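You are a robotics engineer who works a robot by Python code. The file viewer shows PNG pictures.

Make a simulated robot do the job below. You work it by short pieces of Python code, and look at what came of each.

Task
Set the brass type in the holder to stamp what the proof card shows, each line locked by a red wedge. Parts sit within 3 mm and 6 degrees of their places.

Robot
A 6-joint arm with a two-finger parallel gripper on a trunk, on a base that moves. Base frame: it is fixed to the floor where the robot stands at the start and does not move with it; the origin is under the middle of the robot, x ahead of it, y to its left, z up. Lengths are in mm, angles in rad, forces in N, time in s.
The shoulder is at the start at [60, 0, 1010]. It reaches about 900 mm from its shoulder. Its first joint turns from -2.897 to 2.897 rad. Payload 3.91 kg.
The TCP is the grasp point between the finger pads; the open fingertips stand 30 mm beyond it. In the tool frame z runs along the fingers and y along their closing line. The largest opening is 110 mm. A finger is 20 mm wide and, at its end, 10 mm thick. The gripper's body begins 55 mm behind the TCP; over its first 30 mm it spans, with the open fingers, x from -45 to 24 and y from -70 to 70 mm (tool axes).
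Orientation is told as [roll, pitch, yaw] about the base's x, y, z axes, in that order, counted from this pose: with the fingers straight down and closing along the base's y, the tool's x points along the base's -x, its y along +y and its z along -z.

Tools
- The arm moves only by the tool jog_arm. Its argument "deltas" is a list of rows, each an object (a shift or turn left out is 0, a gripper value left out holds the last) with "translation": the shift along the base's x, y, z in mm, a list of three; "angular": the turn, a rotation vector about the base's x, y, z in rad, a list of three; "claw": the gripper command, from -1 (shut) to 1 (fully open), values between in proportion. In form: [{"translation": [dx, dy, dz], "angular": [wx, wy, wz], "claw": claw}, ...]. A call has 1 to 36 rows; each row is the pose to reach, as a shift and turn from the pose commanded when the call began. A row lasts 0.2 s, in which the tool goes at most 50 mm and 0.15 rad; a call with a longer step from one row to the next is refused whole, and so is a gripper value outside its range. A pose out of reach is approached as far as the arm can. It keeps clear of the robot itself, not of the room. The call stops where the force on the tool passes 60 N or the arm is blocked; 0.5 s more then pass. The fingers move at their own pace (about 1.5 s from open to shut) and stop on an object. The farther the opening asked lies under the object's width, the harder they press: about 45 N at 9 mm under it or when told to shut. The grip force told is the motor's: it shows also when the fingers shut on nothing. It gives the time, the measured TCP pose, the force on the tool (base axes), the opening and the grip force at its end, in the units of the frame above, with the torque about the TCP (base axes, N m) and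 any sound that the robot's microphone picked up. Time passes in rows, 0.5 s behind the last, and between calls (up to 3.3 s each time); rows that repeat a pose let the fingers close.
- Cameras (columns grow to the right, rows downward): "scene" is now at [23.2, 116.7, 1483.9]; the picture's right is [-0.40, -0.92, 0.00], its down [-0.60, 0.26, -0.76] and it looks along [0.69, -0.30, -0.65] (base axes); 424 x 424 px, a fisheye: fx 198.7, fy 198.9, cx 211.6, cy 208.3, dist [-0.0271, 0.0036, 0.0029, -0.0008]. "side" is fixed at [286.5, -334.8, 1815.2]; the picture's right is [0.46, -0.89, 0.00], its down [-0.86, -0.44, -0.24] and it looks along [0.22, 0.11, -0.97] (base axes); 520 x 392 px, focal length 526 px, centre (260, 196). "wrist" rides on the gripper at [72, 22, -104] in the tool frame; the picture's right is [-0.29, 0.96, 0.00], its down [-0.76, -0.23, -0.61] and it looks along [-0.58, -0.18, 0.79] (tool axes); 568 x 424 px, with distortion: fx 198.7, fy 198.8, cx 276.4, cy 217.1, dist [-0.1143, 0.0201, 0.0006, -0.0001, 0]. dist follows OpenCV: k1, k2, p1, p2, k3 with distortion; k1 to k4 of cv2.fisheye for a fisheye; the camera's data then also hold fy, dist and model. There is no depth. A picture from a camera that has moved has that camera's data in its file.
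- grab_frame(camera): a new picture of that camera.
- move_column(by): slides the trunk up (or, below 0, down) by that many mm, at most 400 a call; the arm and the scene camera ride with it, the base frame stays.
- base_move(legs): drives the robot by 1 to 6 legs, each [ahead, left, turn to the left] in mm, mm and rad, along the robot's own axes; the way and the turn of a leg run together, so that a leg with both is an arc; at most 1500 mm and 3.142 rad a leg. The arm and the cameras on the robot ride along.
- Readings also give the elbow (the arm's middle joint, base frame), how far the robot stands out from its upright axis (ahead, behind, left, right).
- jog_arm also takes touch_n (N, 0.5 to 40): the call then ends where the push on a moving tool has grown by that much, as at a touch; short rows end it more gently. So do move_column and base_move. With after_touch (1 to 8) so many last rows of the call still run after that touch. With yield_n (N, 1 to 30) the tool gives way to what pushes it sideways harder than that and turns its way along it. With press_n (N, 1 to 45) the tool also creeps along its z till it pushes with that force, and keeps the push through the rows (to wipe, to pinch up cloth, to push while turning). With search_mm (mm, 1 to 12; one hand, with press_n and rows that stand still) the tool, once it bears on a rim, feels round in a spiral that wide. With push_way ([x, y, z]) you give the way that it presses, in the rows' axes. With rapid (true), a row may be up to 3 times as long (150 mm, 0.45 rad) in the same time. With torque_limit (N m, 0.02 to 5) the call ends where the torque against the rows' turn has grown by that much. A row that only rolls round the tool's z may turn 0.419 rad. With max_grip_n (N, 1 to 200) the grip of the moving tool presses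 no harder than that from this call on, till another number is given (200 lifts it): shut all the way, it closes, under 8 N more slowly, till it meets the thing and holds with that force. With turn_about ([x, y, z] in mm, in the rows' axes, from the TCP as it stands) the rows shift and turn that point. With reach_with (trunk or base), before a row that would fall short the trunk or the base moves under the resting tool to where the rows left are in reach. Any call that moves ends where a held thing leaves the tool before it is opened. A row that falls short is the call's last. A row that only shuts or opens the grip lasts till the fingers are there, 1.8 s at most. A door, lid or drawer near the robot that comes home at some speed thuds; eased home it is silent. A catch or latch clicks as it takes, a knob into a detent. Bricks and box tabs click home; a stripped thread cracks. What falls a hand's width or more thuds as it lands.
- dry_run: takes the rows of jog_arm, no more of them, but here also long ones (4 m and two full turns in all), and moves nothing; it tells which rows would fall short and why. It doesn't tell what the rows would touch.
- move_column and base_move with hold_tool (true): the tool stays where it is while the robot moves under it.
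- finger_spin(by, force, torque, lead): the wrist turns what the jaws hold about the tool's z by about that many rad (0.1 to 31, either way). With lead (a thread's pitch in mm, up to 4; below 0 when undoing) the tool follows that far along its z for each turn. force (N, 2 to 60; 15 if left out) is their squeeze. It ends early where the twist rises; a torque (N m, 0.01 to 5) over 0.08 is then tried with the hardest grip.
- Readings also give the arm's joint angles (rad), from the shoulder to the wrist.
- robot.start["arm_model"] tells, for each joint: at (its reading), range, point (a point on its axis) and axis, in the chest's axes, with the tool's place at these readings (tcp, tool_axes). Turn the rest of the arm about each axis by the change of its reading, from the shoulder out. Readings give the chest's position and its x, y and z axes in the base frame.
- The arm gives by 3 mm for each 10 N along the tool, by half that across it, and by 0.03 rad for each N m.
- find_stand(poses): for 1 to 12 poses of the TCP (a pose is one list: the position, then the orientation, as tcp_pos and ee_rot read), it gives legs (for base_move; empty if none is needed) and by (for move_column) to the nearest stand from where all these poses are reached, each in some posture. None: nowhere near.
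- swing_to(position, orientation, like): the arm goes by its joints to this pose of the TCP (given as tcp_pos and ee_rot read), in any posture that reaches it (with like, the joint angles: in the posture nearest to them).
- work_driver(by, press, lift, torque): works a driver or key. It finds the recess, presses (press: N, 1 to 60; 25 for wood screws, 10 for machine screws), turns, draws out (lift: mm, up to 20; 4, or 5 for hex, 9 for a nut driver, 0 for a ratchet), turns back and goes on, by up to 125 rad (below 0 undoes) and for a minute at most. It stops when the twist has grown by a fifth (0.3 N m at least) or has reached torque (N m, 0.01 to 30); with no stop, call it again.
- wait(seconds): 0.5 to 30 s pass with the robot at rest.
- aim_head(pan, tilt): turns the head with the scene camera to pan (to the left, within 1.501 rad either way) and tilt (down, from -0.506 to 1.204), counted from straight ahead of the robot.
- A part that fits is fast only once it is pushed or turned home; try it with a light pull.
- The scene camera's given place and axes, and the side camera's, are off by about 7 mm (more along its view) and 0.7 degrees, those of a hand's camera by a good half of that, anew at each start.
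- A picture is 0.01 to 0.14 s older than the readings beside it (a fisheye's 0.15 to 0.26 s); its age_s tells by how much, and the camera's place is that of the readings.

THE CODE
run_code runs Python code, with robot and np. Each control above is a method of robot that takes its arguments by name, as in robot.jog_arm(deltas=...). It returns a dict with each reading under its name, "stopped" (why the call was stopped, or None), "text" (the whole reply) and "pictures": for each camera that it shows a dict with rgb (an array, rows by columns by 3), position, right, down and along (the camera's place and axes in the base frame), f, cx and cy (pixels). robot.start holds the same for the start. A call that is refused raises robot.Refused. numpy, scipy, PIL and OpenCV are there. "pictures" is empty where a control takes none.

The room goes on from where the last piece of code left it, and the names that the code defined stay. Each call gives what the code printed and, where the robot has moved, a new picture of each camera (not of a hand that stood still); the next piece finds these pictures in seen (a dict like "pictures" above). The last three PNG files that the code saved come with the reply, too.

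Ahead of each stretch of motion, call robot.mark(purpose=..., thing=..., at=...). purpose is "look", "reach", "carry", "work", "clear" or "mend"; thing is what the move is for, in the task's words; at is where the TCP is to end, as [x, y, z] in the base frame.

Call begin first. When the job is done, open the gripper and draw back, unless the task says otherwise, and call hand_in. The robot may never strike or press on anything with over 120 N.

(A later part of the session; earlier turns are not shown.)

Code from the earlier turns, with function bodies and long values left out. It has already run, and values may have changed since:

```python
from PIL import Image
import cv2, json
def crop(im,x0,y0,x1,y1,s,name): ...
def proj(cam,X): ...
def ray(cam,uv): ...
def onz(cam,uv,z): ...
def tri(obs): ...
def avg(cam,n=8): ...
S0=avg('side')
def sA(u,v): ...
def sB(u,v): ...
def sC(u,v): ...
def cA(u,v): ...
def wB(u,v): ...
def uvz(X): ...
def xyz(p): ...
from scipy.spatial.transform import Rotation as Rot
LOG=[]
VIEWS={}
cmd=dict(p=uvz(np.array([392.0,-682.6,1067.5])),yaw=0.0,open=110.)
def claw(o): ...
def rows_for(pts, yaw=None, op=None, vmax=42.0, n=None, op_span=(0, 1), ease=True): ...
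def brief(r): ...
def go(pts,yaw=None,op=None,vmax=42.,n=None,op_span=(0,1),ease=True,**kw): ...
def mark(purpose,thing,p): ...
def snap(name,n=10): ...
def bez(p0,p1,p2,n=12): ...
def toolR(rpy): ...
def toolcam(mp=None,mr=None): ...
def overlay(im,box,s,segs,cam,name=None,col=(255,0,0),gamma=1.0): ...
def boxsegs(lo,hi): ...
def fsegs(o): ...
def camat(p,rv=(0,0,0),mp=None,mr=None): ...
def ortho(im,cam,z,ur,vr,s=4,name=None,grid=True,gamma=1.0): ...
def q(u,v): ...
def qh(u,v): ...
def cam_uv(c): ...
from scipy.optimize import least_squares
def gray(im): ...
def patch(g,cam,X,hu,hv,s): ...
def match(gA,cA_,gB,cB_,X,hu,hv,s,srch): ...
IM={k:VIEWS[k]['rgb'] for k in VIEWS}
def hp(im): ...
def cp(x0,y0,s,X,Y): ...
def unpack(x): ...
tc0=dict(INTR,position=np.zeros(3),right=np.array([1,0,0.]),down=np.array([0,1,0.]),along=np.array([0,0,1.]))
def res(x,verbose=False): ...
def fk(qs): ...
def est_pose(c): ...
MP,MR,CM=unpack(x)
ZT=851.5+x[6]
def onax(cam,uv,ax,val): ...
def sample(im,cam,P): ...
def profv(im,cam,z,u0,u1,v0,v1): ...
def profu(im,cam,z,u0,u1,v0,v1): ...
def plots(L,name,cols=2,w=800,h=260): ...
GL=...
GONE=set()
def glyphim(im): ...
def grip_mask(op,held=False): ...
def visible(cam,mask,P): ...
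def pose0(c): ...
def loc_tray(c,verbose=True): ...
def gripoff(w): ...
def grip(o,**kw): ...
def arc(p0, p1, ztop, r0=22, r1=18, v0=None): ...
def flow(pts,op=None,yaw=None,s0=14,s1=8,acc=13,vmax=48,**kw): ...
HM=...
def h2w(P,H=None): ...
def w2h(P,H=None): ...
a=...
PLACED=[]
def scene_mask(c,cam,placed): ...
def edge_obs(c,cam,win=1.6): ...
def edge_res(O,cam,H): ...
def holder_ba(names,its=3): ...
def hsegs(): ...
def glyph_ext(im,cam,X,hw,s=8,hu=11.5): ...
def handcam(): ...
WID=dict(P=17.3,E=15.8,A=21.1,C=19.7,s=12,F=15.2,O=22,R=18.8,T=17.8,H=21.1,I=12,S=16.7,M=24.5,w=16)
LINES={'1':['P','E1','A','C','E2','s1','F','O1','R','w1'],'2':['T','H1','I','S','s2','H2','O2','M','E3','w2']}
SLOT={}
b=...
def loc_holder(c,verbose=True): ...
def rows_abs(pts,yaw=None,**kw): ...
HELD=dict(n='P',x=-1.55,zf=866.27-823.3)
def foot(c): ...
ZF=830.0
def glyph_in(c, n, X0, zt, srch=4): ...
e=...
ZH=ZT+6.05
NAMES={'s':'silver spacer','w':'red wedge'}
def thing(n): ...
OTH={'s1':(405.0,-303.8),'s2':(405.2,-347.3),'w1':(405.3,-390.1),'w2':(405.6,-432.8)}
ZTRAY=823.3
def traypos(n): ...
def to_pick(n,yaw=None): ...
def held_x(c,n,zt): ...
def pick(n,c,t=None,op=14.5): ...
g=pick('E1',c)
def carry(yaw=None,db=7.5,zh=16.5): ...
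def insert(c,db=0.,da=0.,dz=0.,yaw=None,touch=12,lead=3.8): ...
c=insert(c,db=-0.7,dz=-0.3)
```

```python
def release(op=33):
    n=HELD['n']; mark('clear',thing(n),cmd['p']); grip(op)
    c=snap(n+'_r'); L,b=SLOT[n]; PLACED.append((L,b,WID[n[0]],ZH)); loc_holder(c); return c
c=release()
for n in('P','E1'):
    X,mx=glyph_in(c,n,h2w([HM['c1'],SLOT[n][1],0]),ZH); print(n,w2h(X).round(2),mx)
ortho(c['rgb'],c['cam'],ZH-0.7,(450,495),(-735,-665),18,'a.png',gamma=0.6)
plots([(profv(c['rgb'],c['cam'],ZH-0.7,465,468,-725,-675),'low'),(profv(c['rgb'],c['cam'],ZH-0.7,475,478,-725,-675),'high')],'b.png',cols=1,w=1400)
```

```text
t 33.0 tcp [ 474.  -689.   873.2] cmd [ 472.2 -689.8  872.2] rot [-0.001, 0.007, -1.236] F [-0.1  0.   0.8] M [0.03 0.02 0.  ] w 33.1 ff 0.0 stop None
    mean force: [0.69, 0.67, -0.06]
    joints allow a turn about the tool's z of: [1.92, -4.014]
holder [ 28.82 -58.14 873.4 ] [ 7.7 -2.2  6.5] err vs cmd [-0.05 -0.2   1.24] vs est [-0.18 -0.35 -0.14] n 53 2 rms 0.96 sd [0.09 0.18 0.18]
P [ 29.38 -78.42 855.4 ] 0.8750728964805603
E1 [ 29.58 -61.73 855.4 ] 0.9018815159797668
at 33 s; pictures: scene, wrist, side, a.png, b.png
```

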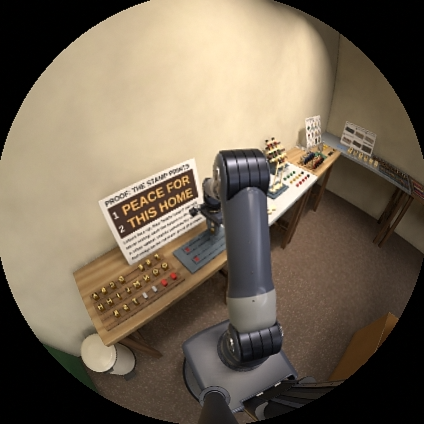

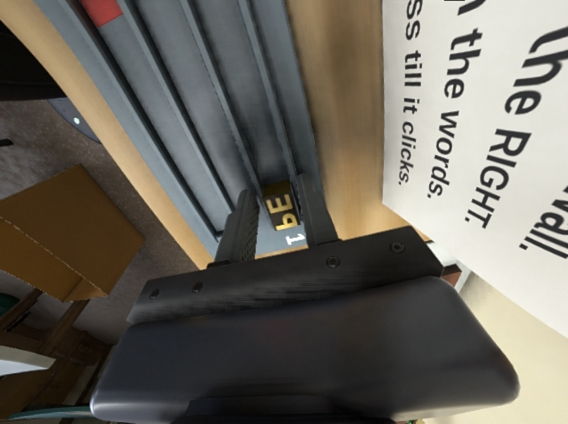

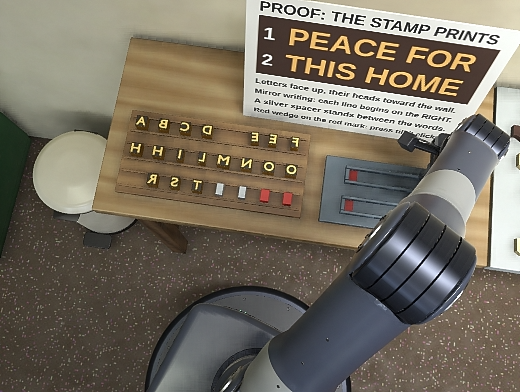

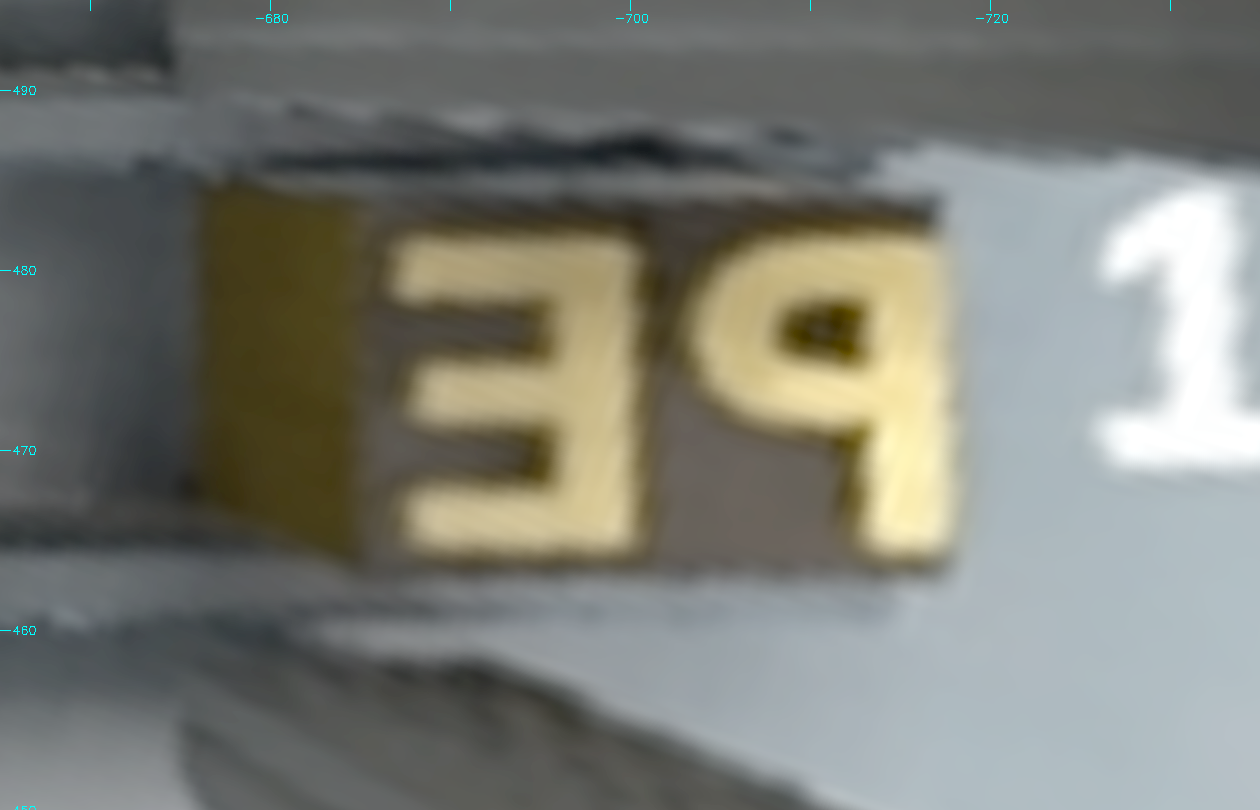

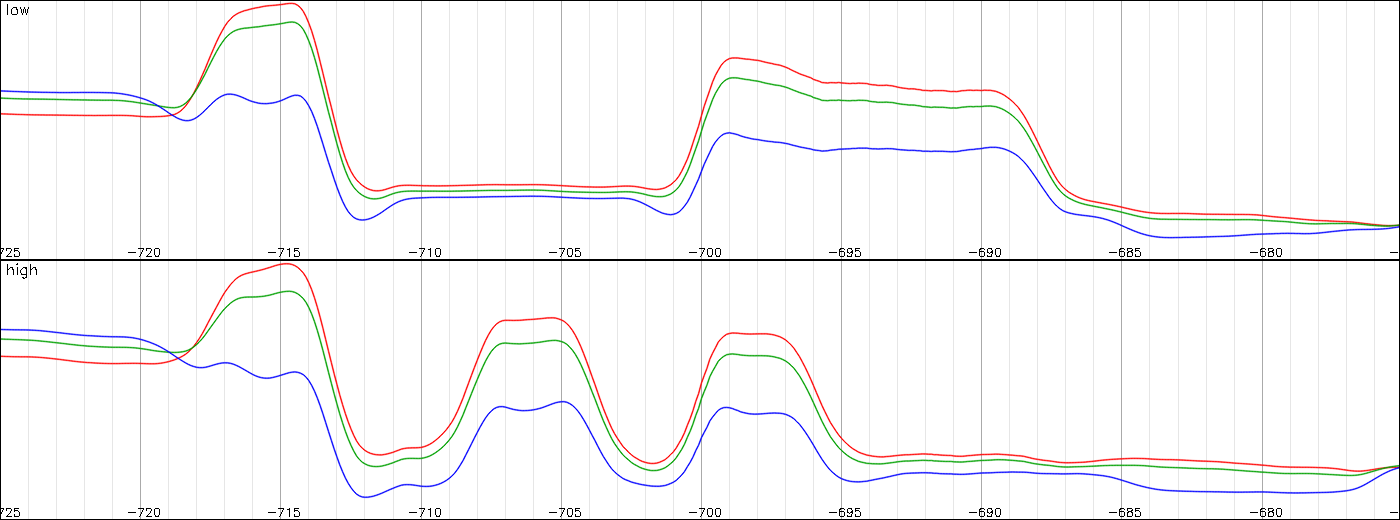

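```python
hc=camat((0,0,0))
ims=[ortho(VIEWS[k]['rgb'],hc,-17.0,(-16,16),(-24,16),12,gamma=0.5,grid=False) for k in('E1_g','E1_c','E1_i','P_g','P_c','P_i')]
Image.fromarray(np.vstack([np.hstack(ims[:3]),np.hstack(ims[3:])])).save('a.png')
for k in('E1_g','E1_c','E1_i'): print(k,held_x(VIEWS[k],'E1',ZT-866.24))
for k in('P_g','P_c','P_i'): print(k,held_x(VIEWS[k],'P',ZT-866.27))
ims=[ortho(VIEWS[k]['rgb'],VIEWS[k]['cam'],ZH,(458,490),(-730,-675),12,gamma=0.5) for k in('P_r','E1_c','E1_i','E1_r')]
Image.fromarray(np.vstack([np.hstack(ims[:2]),np.hstack(ims[2:])])).save('b.png')
```

```text
E1_g (-6.133333333333333, -0.5, 0.888465166091919)
E1_c (-5.633333333333332, -0.5, 0.7531067728996277)
E1_i (-5.799999999999999, -0.5, 0.8766051530838013)
P_g (-2.3833333333333324, -0.6666666666666666, 0.963004469871521)
P_c (-1.8833333333333322, -0.5, 0.8629332184791565)
P_i (-2.049999999999999, -0.5, 0.8949925303459167)
at 33 s; pictures: a.png, b.png
```

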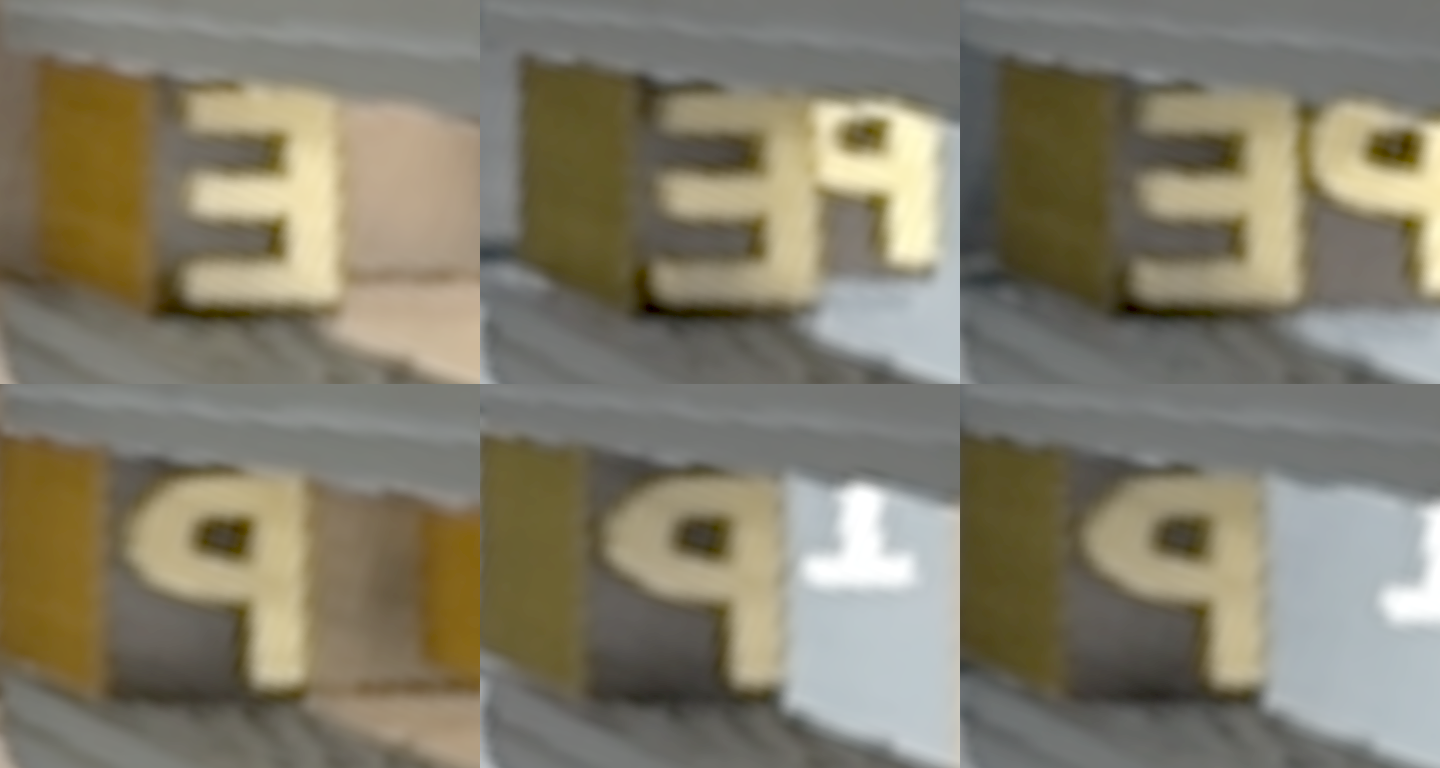

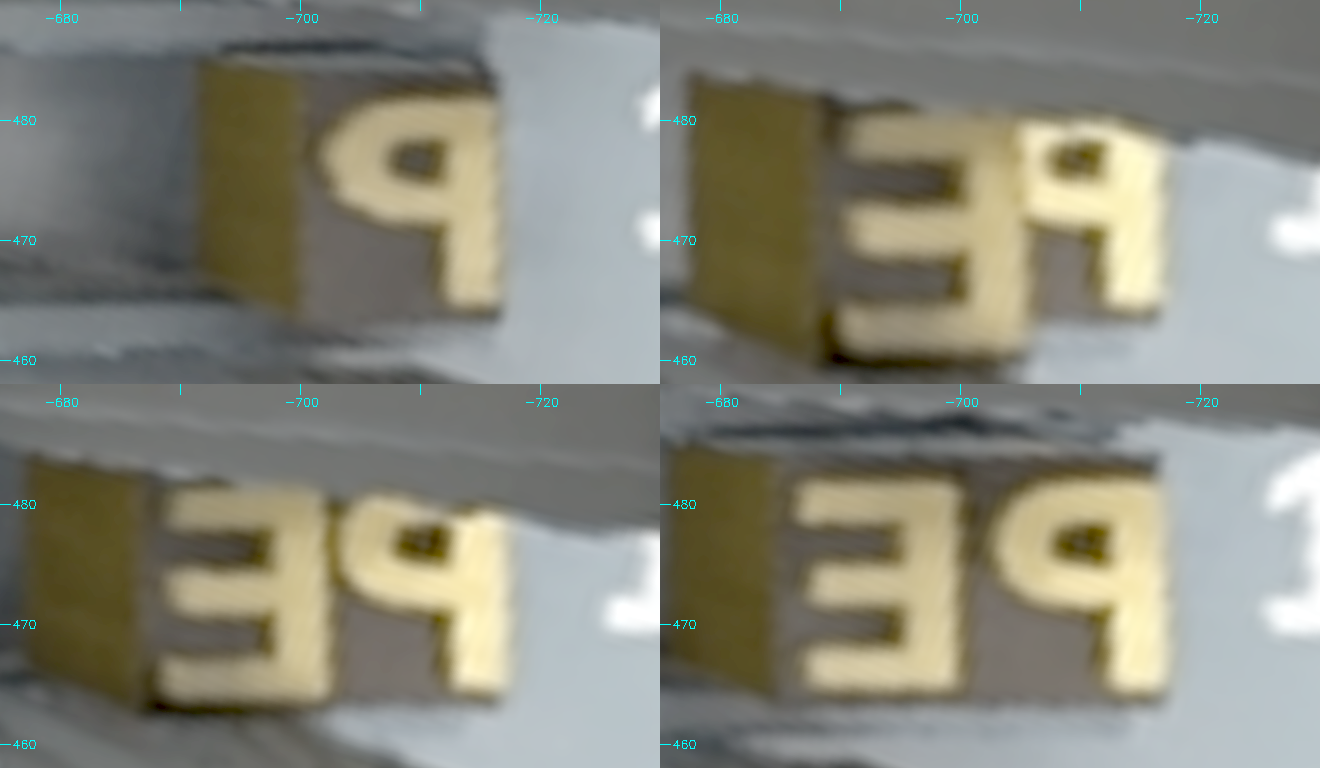

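```python
c=to_pick('A')
S2=avg('side')
crop(S2['rgb'],390,160,470,230,14,'a.png')
crop(c['rgb'],170,60,420,270,4,'b.png')
```

```text
t 36.8 tcp [ 515.9 -128.4  885.6] cmd [ 516.  -130.3  887. ] rot [-0.003, 0.001, -1.232] F [ 0.2 -0.2  0.1] M [ 0.01  0.01 -0.01] w 33.1 ff 0.0 stop None
    joints allow a turn about the tool's z of: [0.873, -5.061]
loc [ 515.82 -129.14  886.51] [ 2.2 -3.1  9.2] err vs cmd [-0.2   1.18 -0.49] vs est [-0.73 -0.36  0.07] fk-cmd [0.8  0.76 0.76] ['A', 'B', 'R'] rms px 0.11
target [ 515.5 -130.3  866.5]
at 37 s; pictures: scene, wrist, side, a.png, b.png
```

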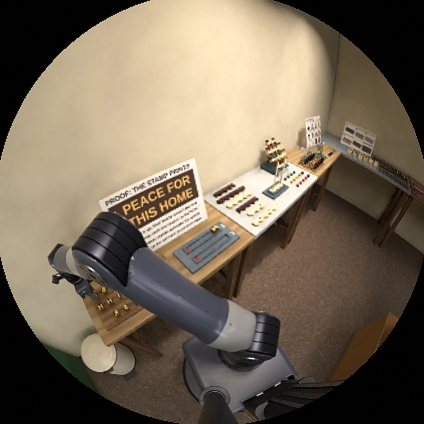

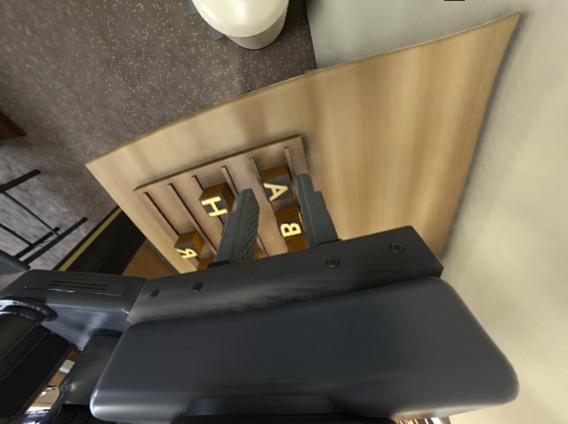

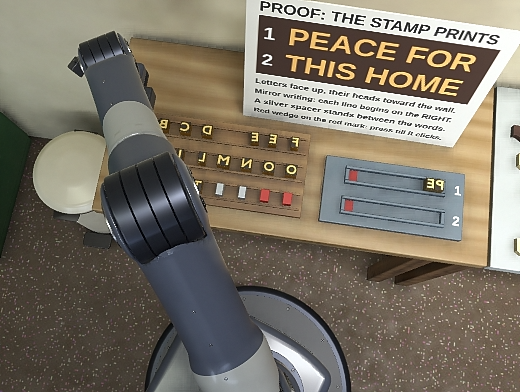

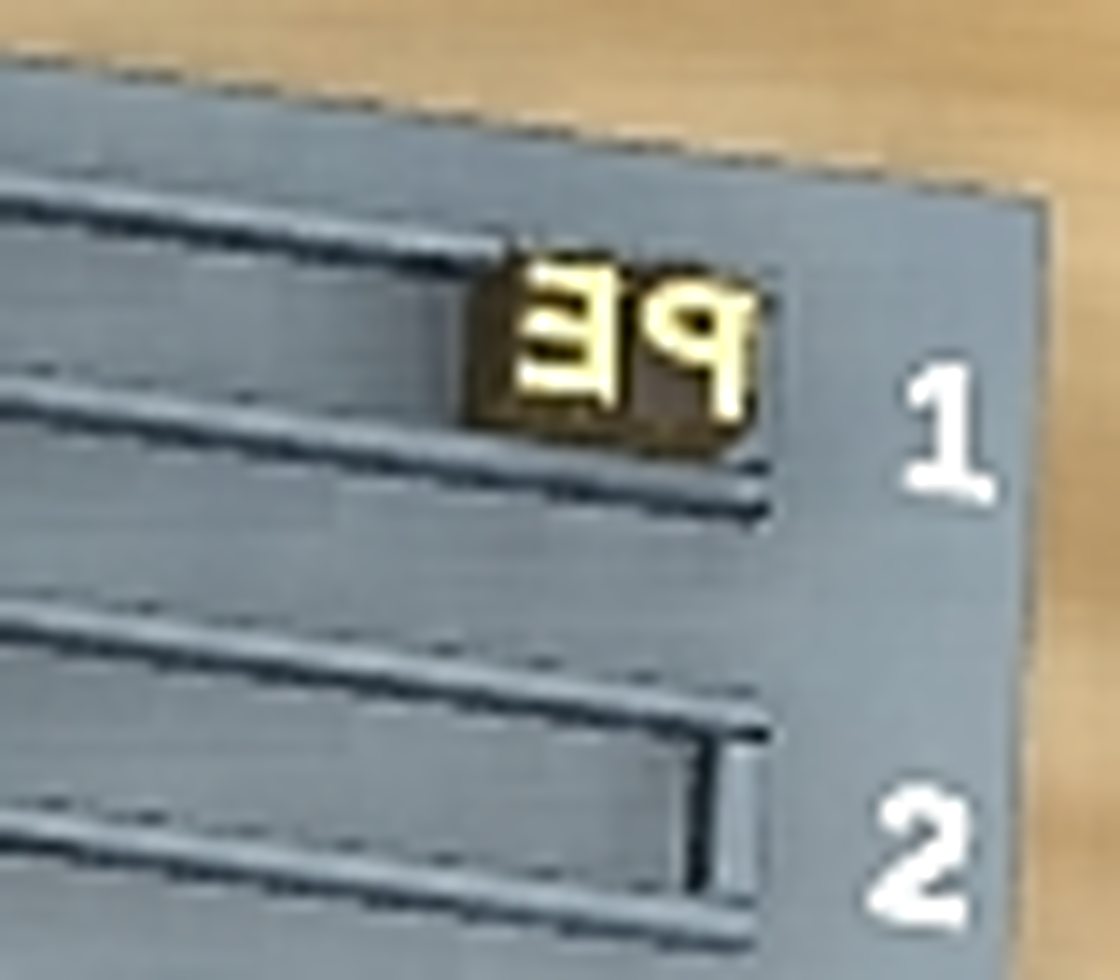

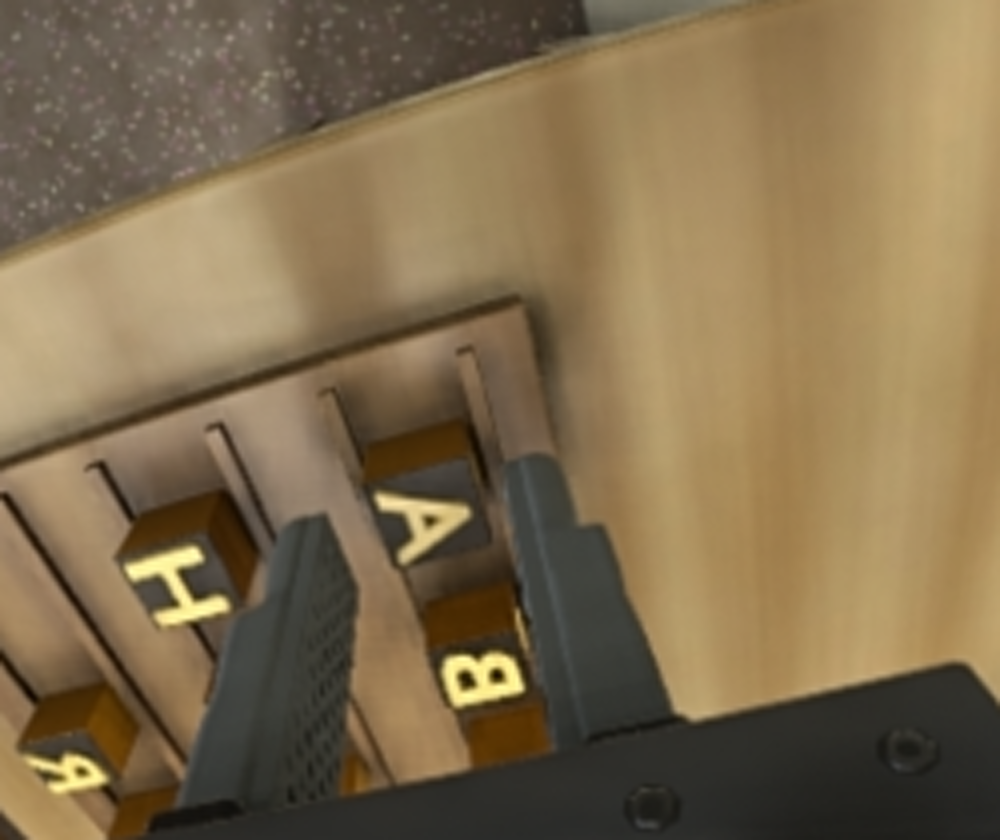

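```python
SC0=cam_uv(S0)
def sidecam(d):
    A=np.array([SC0['right'],SC0['down'],SC0['along']])@Rot.from_rotvec(d[3:6]*1e-3).as_matrix().T
    return dict(f=SC0['f'],cx=SC0['cx'],cy=SC0['cy'],position=SC0['position']+d[:3],right=A[0],down=A[1],along=A[2])
rough=[(np.r_[GL['P'][:2],ZT],sA(150,482)),(np.r_[GL['A'][:2],ZT],sA(217,155)),(np.r_[OTH['w2'],845],sA(1095,620)),(h2w([65.8,134.8,829.35]),sB(120,108)),(h2w([65.8,-134.8,829.35]),sB(1084,240)),(h2w([-65.8,134.8,829.35]),sB(62,562))]
s=least_squares(lambda d:np.r_[np.concatenate([(proj(sidecam(d),X)[0]-p+0.5)/0.7 for X,p in rough]),d[:3]/9,d[3:]/12],np.zeros(6)); dS=s.x
def side_edges(im,cam):
    global visible,scene_mask
    v_,m_=visible,scene_mask
    visible=lambda cam,mask,P: np.ones(len(P),bool); scene_mask=lambda *a: None
    try: O=edge_obs({'rgb':im},cam,2.0)
    finally: visible,scene_mask=v_,m_
    return O
def glyph_side(im,cam,n,X,srch=4):
    u,v,w,k=GL[n]; a,_=patch(cv2.GaussianBlur(glyphim(IM[k]),(0,0),0.8),CM[k],np.array([u,v,ZT]),10.5,w/2,5); b,_=patch(glyphim(im),cam,np.array(X,float),10.5+srch,w/2+srch,5)
    m=cv2.matchTemplate(b,a,cv2.TM_CCOEFF_NORMED); _,mx,_,(j,i)=cv2.minMaxLoc(m)
    if i in(0,m.shape[0]-1) or j in(0,m.shape[1]-1): return None,0
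    di=0.5*(m[i-1,j]-m[i+1,j])/(m[i-1,j]-2*m[i,j]+m[i+1,j]); dj=0.5*(m[i,j-1]-m[i,j+1])/(m[i,j-1]-2*m[i,j]+m[i,j+1])
    return np.array(X)-np.array([i+di-(m.shape[0]-1)/2,j+dj-(m.shape[1]-1)/2,0])/5,mx
for it in range(3):
    cam=sidecam(dS); GO=[]
    for n,(u,v,w,k) in GL.items():
        X,mx=glyph_side(S0['rgb'],cam,n,(u,v,ZT))
        if mx>0.75: GO.append((np.array([u,v,ZT]),proj(cam,X)[0]))
    O=side_edges(S0['rgb'],cam)
    s=least_squares(lambda d:np.r_[np.concatenate([(proj(sidecam(d),X)[0]-p)/0.12 for X,p in GO]),edge_res(O,sidecam(d),HM),d[:3]/9,d[3:]/12],dS,loss='soft_l1'); dS=s.x
SC=sidecam(dS); print(dS.round(1),len(GO),len(O),np.sqrt(np.mean(s.fun[:2*len(GO)]**2))*0.12)
e=edge_res(O,SC,HM)
print([(round(o[0][1](HM),1),round(x*0.25*o[2],2)) for o,x in zip(O,e) if o[0][0]==1])
for n in('P','E1'):
    X,mx=glyph_side(S2['rgb'],SC,n,h2w([HM['c1'],SLOT[n][1],ZH])); print(n,w2h(X).round(2),mx)
    cw=VIEWS['E1_r']; Xw,_=glyph_in(cw,n,h2w([HM['c1'],SLOT[n][1],0]),ZH)
    Y,e_=tri([(SC,proj(SC,X)[0]),(cw['cam'],proj(cw['cam'],Xw)[0])]); print('  tri',w2h(Y).round(2),e_)
a=ortho(S2['rgb'],SC,839,(385,505),(-745,-660),8); b=ortho(S0['rgb'],SC,839,(385,505),(-745,-660),8)
Image.fromarray(np.hstack([a,b])).save('a.png')
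```

```text
Traceback (most recent call last):
  File "code33", line 27, in <module>
    s=least_squares(lambda d:np.r_[np.concatenate([(proj(sidecam(d),X)[0]-p)/0.12 for X,p in GO]),edge_res(O,sidecam(d),HM),d[:3]/9,d[3:]/12],dS,loss='soft_l1'); dS=s.x
  File "code33", line 27, in <lambda>
    s=least_squares(lambda d:np.r_[np.concatenate([(proj(sidecam(d),X)[0]-p)/0.12 for X,p in GO]),edge_res(O,sidecam(d),HM),d[:3]/9,d[3:]/12],dS,loss='soft_l1'); dS=s.x
                                   ~~~~~~~~~~~~~~^^^^^^^^^^^^^^^^^^^^^^^^^^^^^^^^^^^^^^^^^^^^^^^^
ValueError: need at least one array to concatenate
at 37 s; pictures: none, as the robot has not moved
```

```python
print(dS,[ (proj(sidecam(dS),X)[0]-p).round(1) for X,p in rough])
cam=sidecam(dS)
print([(n,round(glyph_side(S0['rgb'],cam,n,(u,v,ZT))[1],2)) for n,(u,v,w,k) in GL.items()])
ortho(S0['rgb'],cam,ZT,(380,540),(-460,-110),4,'a.png')
```

```text
[ 182.96050876 -338.66660894 -575.90062144  744.72489445  146.27880389
   -1.46366049] [array([ 4.2, 25.6]), array([ 2.4, -0.4]), array([24.1, -0.1]), array([ 59. , -65.7]), array([ 344.6, -158.9]), array([58.2, 12.2])]
[('A', 0), ('B', 0), ('C', 0), ('D', 0.2), ('E1', 0), ('E2', 0), ('E3', 0), ('F', 0), ('H1', 0), ('H2', 0), ('I', 0.7), ('L', 0), ('M', 0), ('N', 0), ('O1', 0), ('O2', 0), ('P', 0), ('R', 0.11), ('S', 0), ('T', 0)]
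at 37 s; pictures: a.png
```

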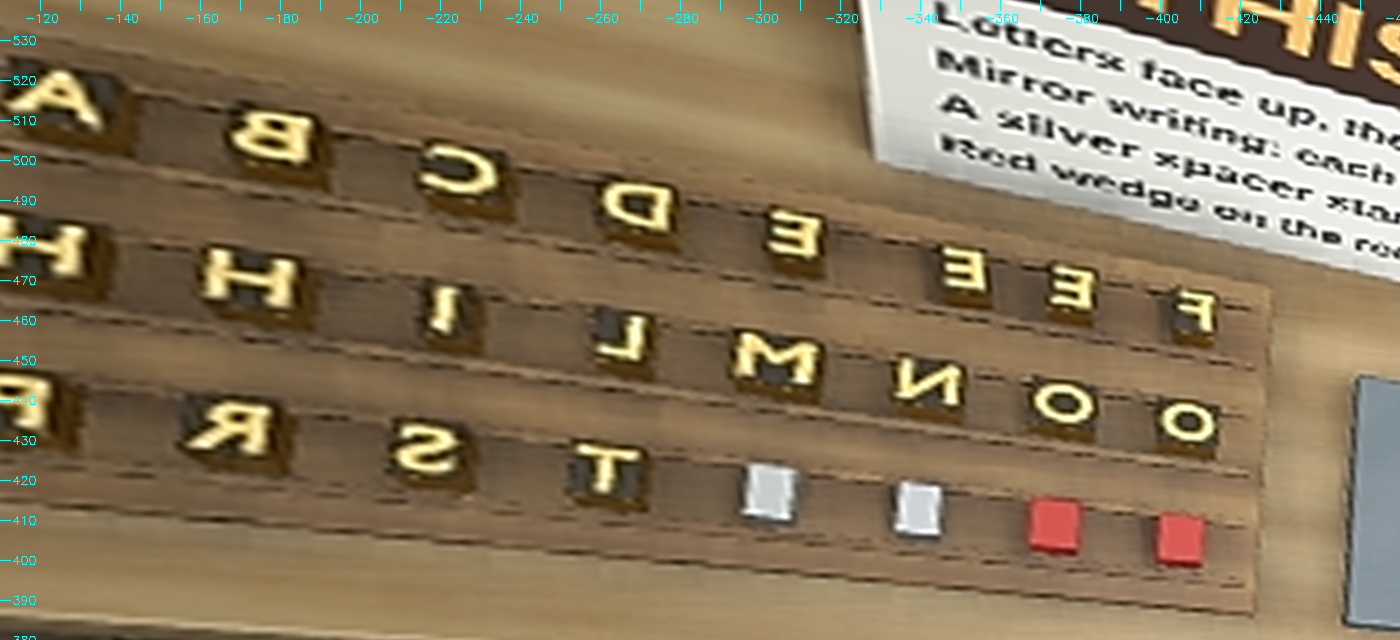

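```python
print([(X.round(0),p.round(0),(proj(sidecam(np.zeros(6)),X)[0]-p).round(1)) for X,p in rough])
```

```text
[(array([ 404., -132.,  849.]), array([130., 175.]), array([5.1, 2.4])), (array([ 516., -131.,  849.]), array([141., 121.]), array([5.2, 2.6])), (array([ 406., -433.,  845.]), array([288., 198.]), array([3.6, 1.5])), (array([ 508., -497.,  829.]), array([327., 155.]), array([2.6, 0.9])), (array([ 509., -766.,  829.]), array([465., 174.]), array([2.3, 0.8])), (array([ 376., -498.,  829.]), array([319., 220.]), array([3.3, 1. ]))]
at 37 s; pictures: none, as the robot has not moved
```

```python
s=least_squares(lambda d:np.r_[np.concatenate([(proj(sidecam(d),X)[0]-p+0.5)/0.7 for X,p in rough]),d[:3]/9,d[3:]/12],np.zeros(6)); dS=s.x
def side_edges(im,cam):
    global visible,scene_mask,tc0
    v_,m_,t_=visible,scene_mask,tc0
    visible=lambda cam,mask,P: np.ones(len(P),bool); scene_mask=lambda *a: None
    tc0=dict(f=cam['f'],cx=cam['cx'],cy=cam['cy'],position=np.zeros(3),right=np.array([1,0,0.]),down=np.array([0,1,0.]),along=np.array([0,0,1.]))
    try: O=edge_obs({'rgb':im},cam,2.0)
    finally: visible,scene_mask,tc0=v_,m_,t_
    return O
for it in range(3):
    cam=sidecam(dS); GO=[]
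    for n,(u,v,w,k) in GL.items():
        X,mx=glyph_side(S0['rgb'],cam,n,(u,v,ZT))
        if mx>0.75: GO.append((np.array([u,v,ZT]),proj(cam,X)[0]))
    O=side_edges(S0['rgb'],cam)
    s=least_squares(lambda d:np.r_[np.concatenate([(proj(sidecam(d),X)[0]-p)/0.12 for X,p in GO]),edge_res(O,sidecam(d),HM),d[:3]/9,d[3:]/12],dS,loss='soft_l1'); dS=s.x
SC=sidecam(dS); print(dS.round(1),len(GO),len(O),np.sqrt(np.mean(s.fun[:2*len(GO)]**2))*0.12)
e=edge_res(O,SC,HM)
print([(round(float(o[0][1](HM)),1),round(float(x*0.25*o[2]),2)) for o,x in zip(O,e) if o[0][0]==1])
for n in('P','E1'):
    X,mx=glyph_side(S2['rgb'],SC,n,h2w([HM['c1'],SLOT[n][1],ZH])); print(n,w2h(X).round(2),mx)
    cw=VIEWS['E1_r']; Xw,_=glyph_in(cw,n,h2w([HM['c1'],SLOT[n][1],0]),ZH)
    Y,e_=tri([(SC,proj(SC,X)[0]),(cw['cam'],proj(cw['cam'],Xw)[0])]); print('  tri',w2h(Y).round(2),e_)
a=ortho(S2['rgb'],SC,839,(385,505),(-745,-660),8); b=ortho(S0['rgb'],SC,839,(385,505),(-745,-660),8)
Image.fromarray(np.hstack([a,b])).save('a.png')
```

```text
[  2.7  -7.4 -10.4  -2.5   2.    4.4] 20 129 0.0938553944728669
[(-134.8, 0.45), (-134.8, -0.3), (-134.8, -0.0), (-134.8, 0.32), (-134.8, -0.43), (-134.8, -0.09), (-134.8, 0.19), (-134.8, 0.52), (-134.8, -0.26), (-134.8, 0.07), (-134.8, 0.35), (-134.8, 0.68), (-88.6, -0.13), (89.0, 0.27), (95.0, -0.12), (71.9, -0.61), (-88.6, 0.1), (89.0, -0.08), (95.0, 0.06), (71.9, -0.09), (-90.7, -0.12), (91.0, 0.2), (97.0, -0.13), (73.9, -0.64), (-90.7, -0.01), (91.0, 0.08), (97.0, -0.53), (73.9, -0.4)]
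P [ 29.56 -78.69 855.4 ] 0.9369200468063354
  tri [ 29.45 -78.57 855.37] [array([-0.07,  0.05]), array([0.13, 0.1 ])]
E1 [ 29.38 -62.18 855.4 ] 0.9131410717964172
  tri [ 29.51 -62.27 854.72] [array([-0.06,  0.04]), array([0.1 , 0.09])]
at 37 s; pictures: a.png
```

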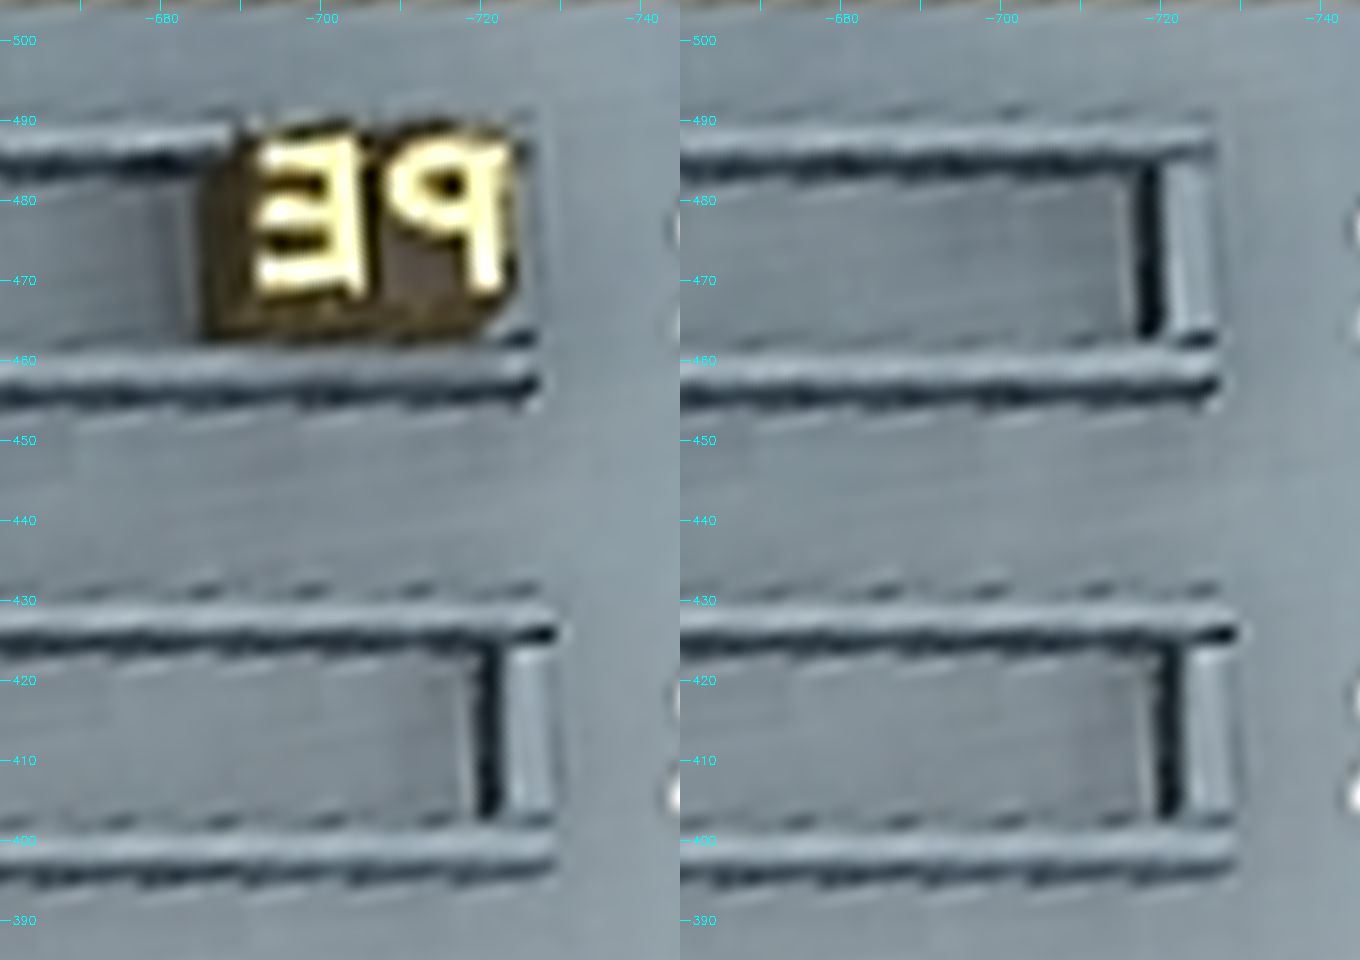

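```python
e=VIEWS['E1_h']
def tb(n): u,v,w,k=GL[n]; return boxsegs((u-10.8,v-w/2,ZTRAY),(u+10.8,v+w/2,848.6))
a=overlay(e['rgb'],(0,0,230,270),5,[],e['cam'],'a.png',gamma=0.6)
a=overlay(e['rgb'],(0,0,230,270),5,sum([tb(n) for n in('R','S','T','I','L','M','H2')],[]),e['cam'],'b.png',gamma=0.6)
e=VIEWS['P_g0']
a=overlay(e['rgb'],(320,110,470,240),9,[],e['cam'],'c.png',gamma=0.6)
```

```text
at 37 s; pictures: a.png, b.png, c.png
```

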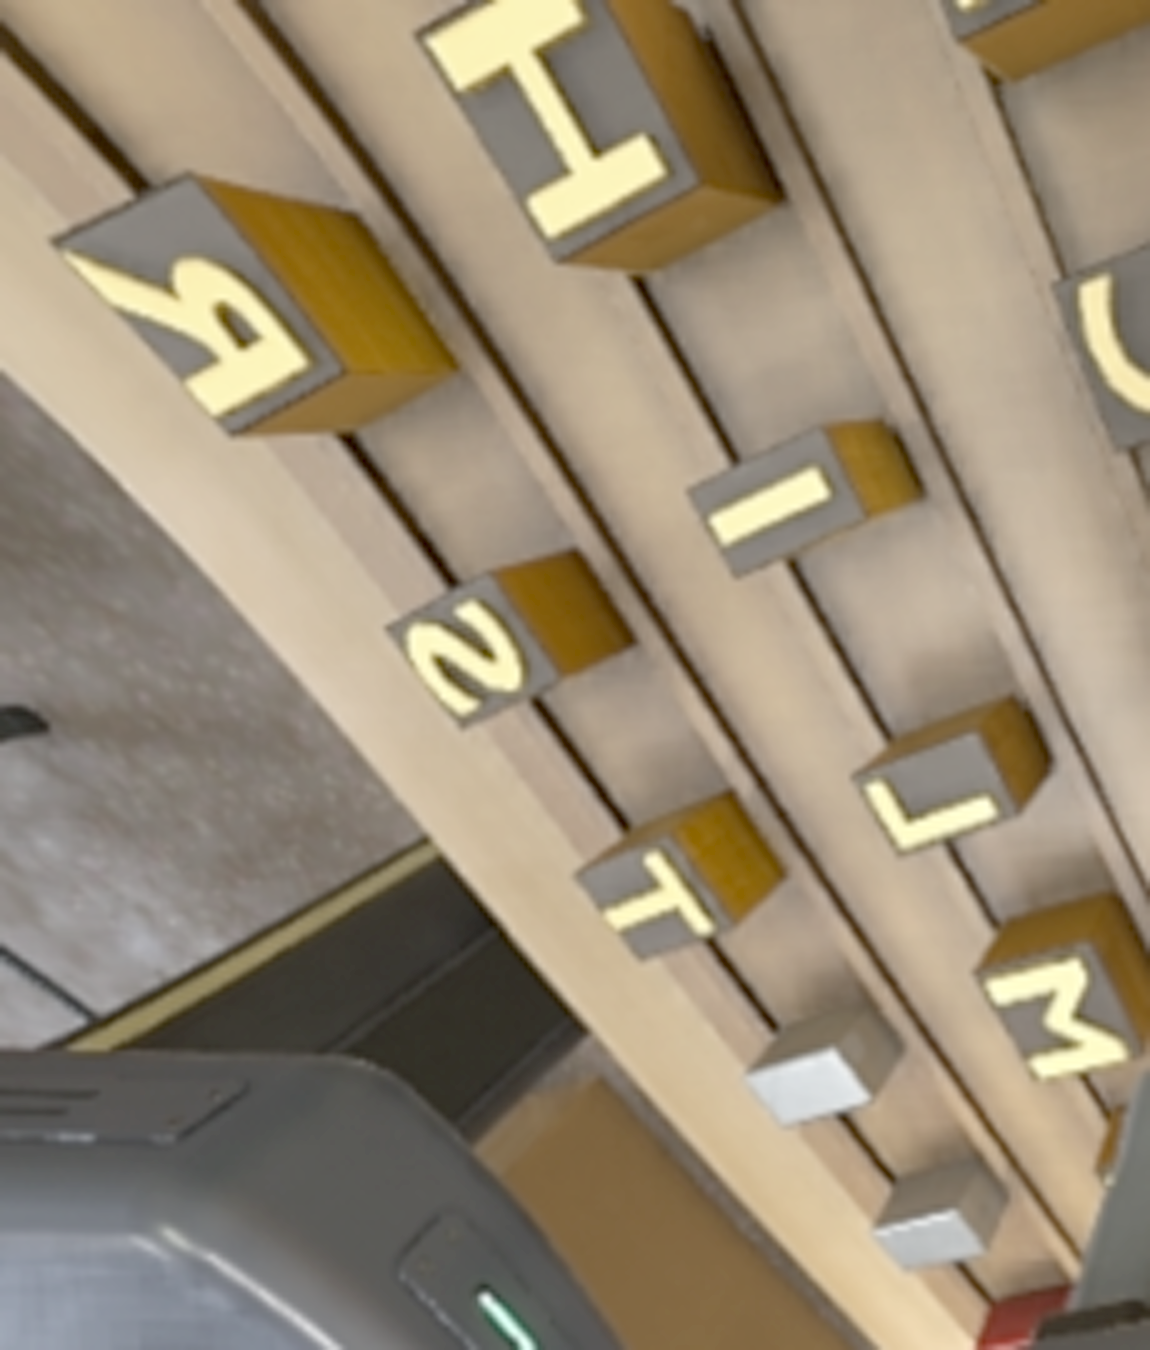

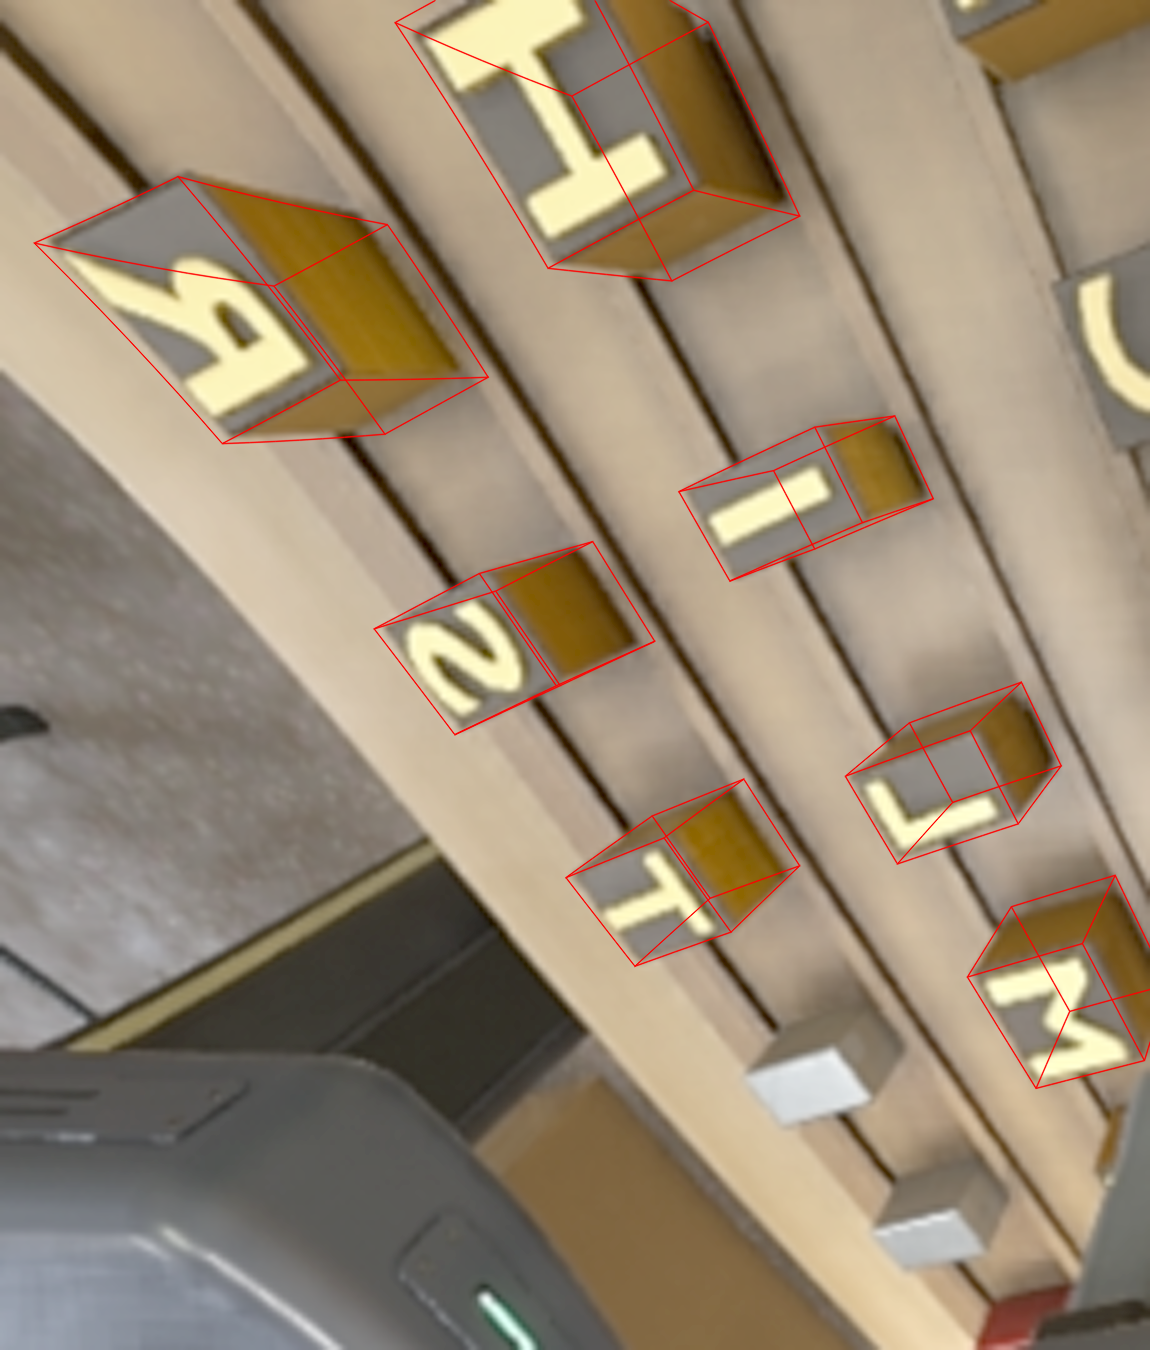

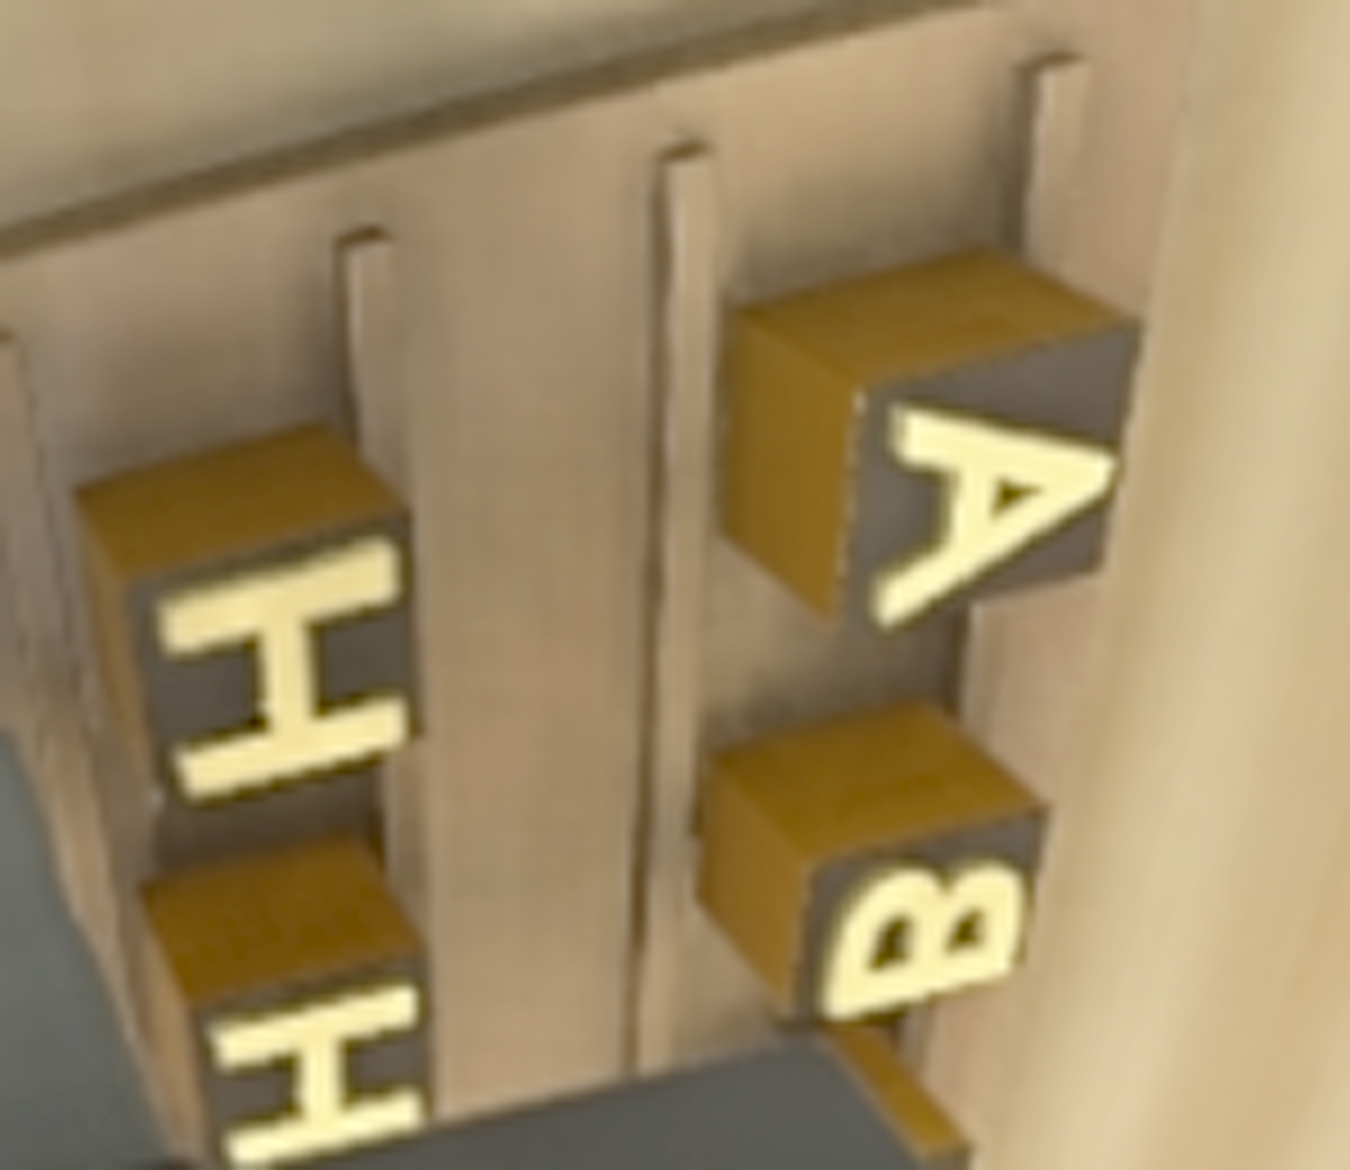

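```python
HALF={'1':87.3,'2':89.3}
def reslot():
    for L,ns in LINES.items():
        b=-HALF[L]
        for n in ns:
            SLOT[n]=(L,b+WID[n[0]]/2); b+=WID[n[0]]+0.05
        print(L,{n:round(SLOT[n][1],1) for n in ns})
reslot()
PLACED[:]=[('1',-78.6,17.3,ZH),('1',-62.1,15.8,ZH)]
def pick2(n,c,op=14.5,t=None):
    t=traypos(n) if t is None else t; p=c['pose'][0]; e=p-cmd['p']
    # the lag along v fades on the way down: correct only part of it
    t=t+np.array([0,0.45*(e[1]+0.6),0]); g=pick(n,c,t,op)
    if n in GL: HELD['x']+=0.4
    return g
g=pick2('A',c)
crop(g['rgb'],220,140,360,260,6,'a.png')
if 20<g['read']['grip_width']<23:
    c=carry()
    overlay(c['rgb'],(170,100,350,260),6,hsegs(),c['cam'],'b.png',gamma=0.6)
```

```text
1 {'P': -78.6, 'E1': -62.0, 'A': -43.5, 'C': -23.1, 'E2': -5.3, 's1': 8.7, 'F': 22.3, 'O1': 41.0, 'R': 61.4, 'w1': 78.9}
2 {'T': -80.4, 'H1': -60.9, 'I': -44.3, 'S': -29.9, 's2': -15.5, 'H2': 1.1, 'O2': 22.7, 'M': 46.0, 'E3': 66.2, 'w2': 82.2}
t 38.3 tcp [ 515.8 -131.2  867.5] cmd [ 515.7 -130.7  867. ] rot [-0.005, -0.001, -1.232] F [-0.3  0.1 -0.1] M [-0.04  0.04  0.01] w 21.4 ff 32.5 stop None
    joints allow a turn about the tool's z of: [0.873, -5.061]
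loc [ 515.72 -131.55  867.57] [-0.9  1.7  8.7] err vs cmd [ 0.02 -0.85  0.58] vs est [ 0.06  0.25 -0.19] fk-cmd [-0.12 -1.61  1.23] ['H1'] rms px 0.02
held x 0.18 y -0.67 ncc 0.95 expected 0.08 tips over foot 14.3
t 42.4 tcp [ 474.1 -668.3  890.3] cmd [ 473.  -668.5  889.3] rot [-0.005, -0.001, -1.232] F [ 0.   0.1 -0.8] M [-0.   -0.01 -0.01] w 21.4 ff 31.9 stop None
    joints allow a turn about the tool's z of: [1.92, -4.014]
holder [ 30.49 -36.92 889.4 ] [-0.5  0.2  7.2] err vs cmd [ 0.72 -0.28  0.14] vs est [-0.11 -0.05 -0.16] n 66 8 rms 1.4 sd [0.1  0.15 0.17]
foot [ 30.48 -36.36 845.14] slot ('1', -43.54999999999998)
at 42 s; pictures: scene, wrist, side, a.png, b.png
```

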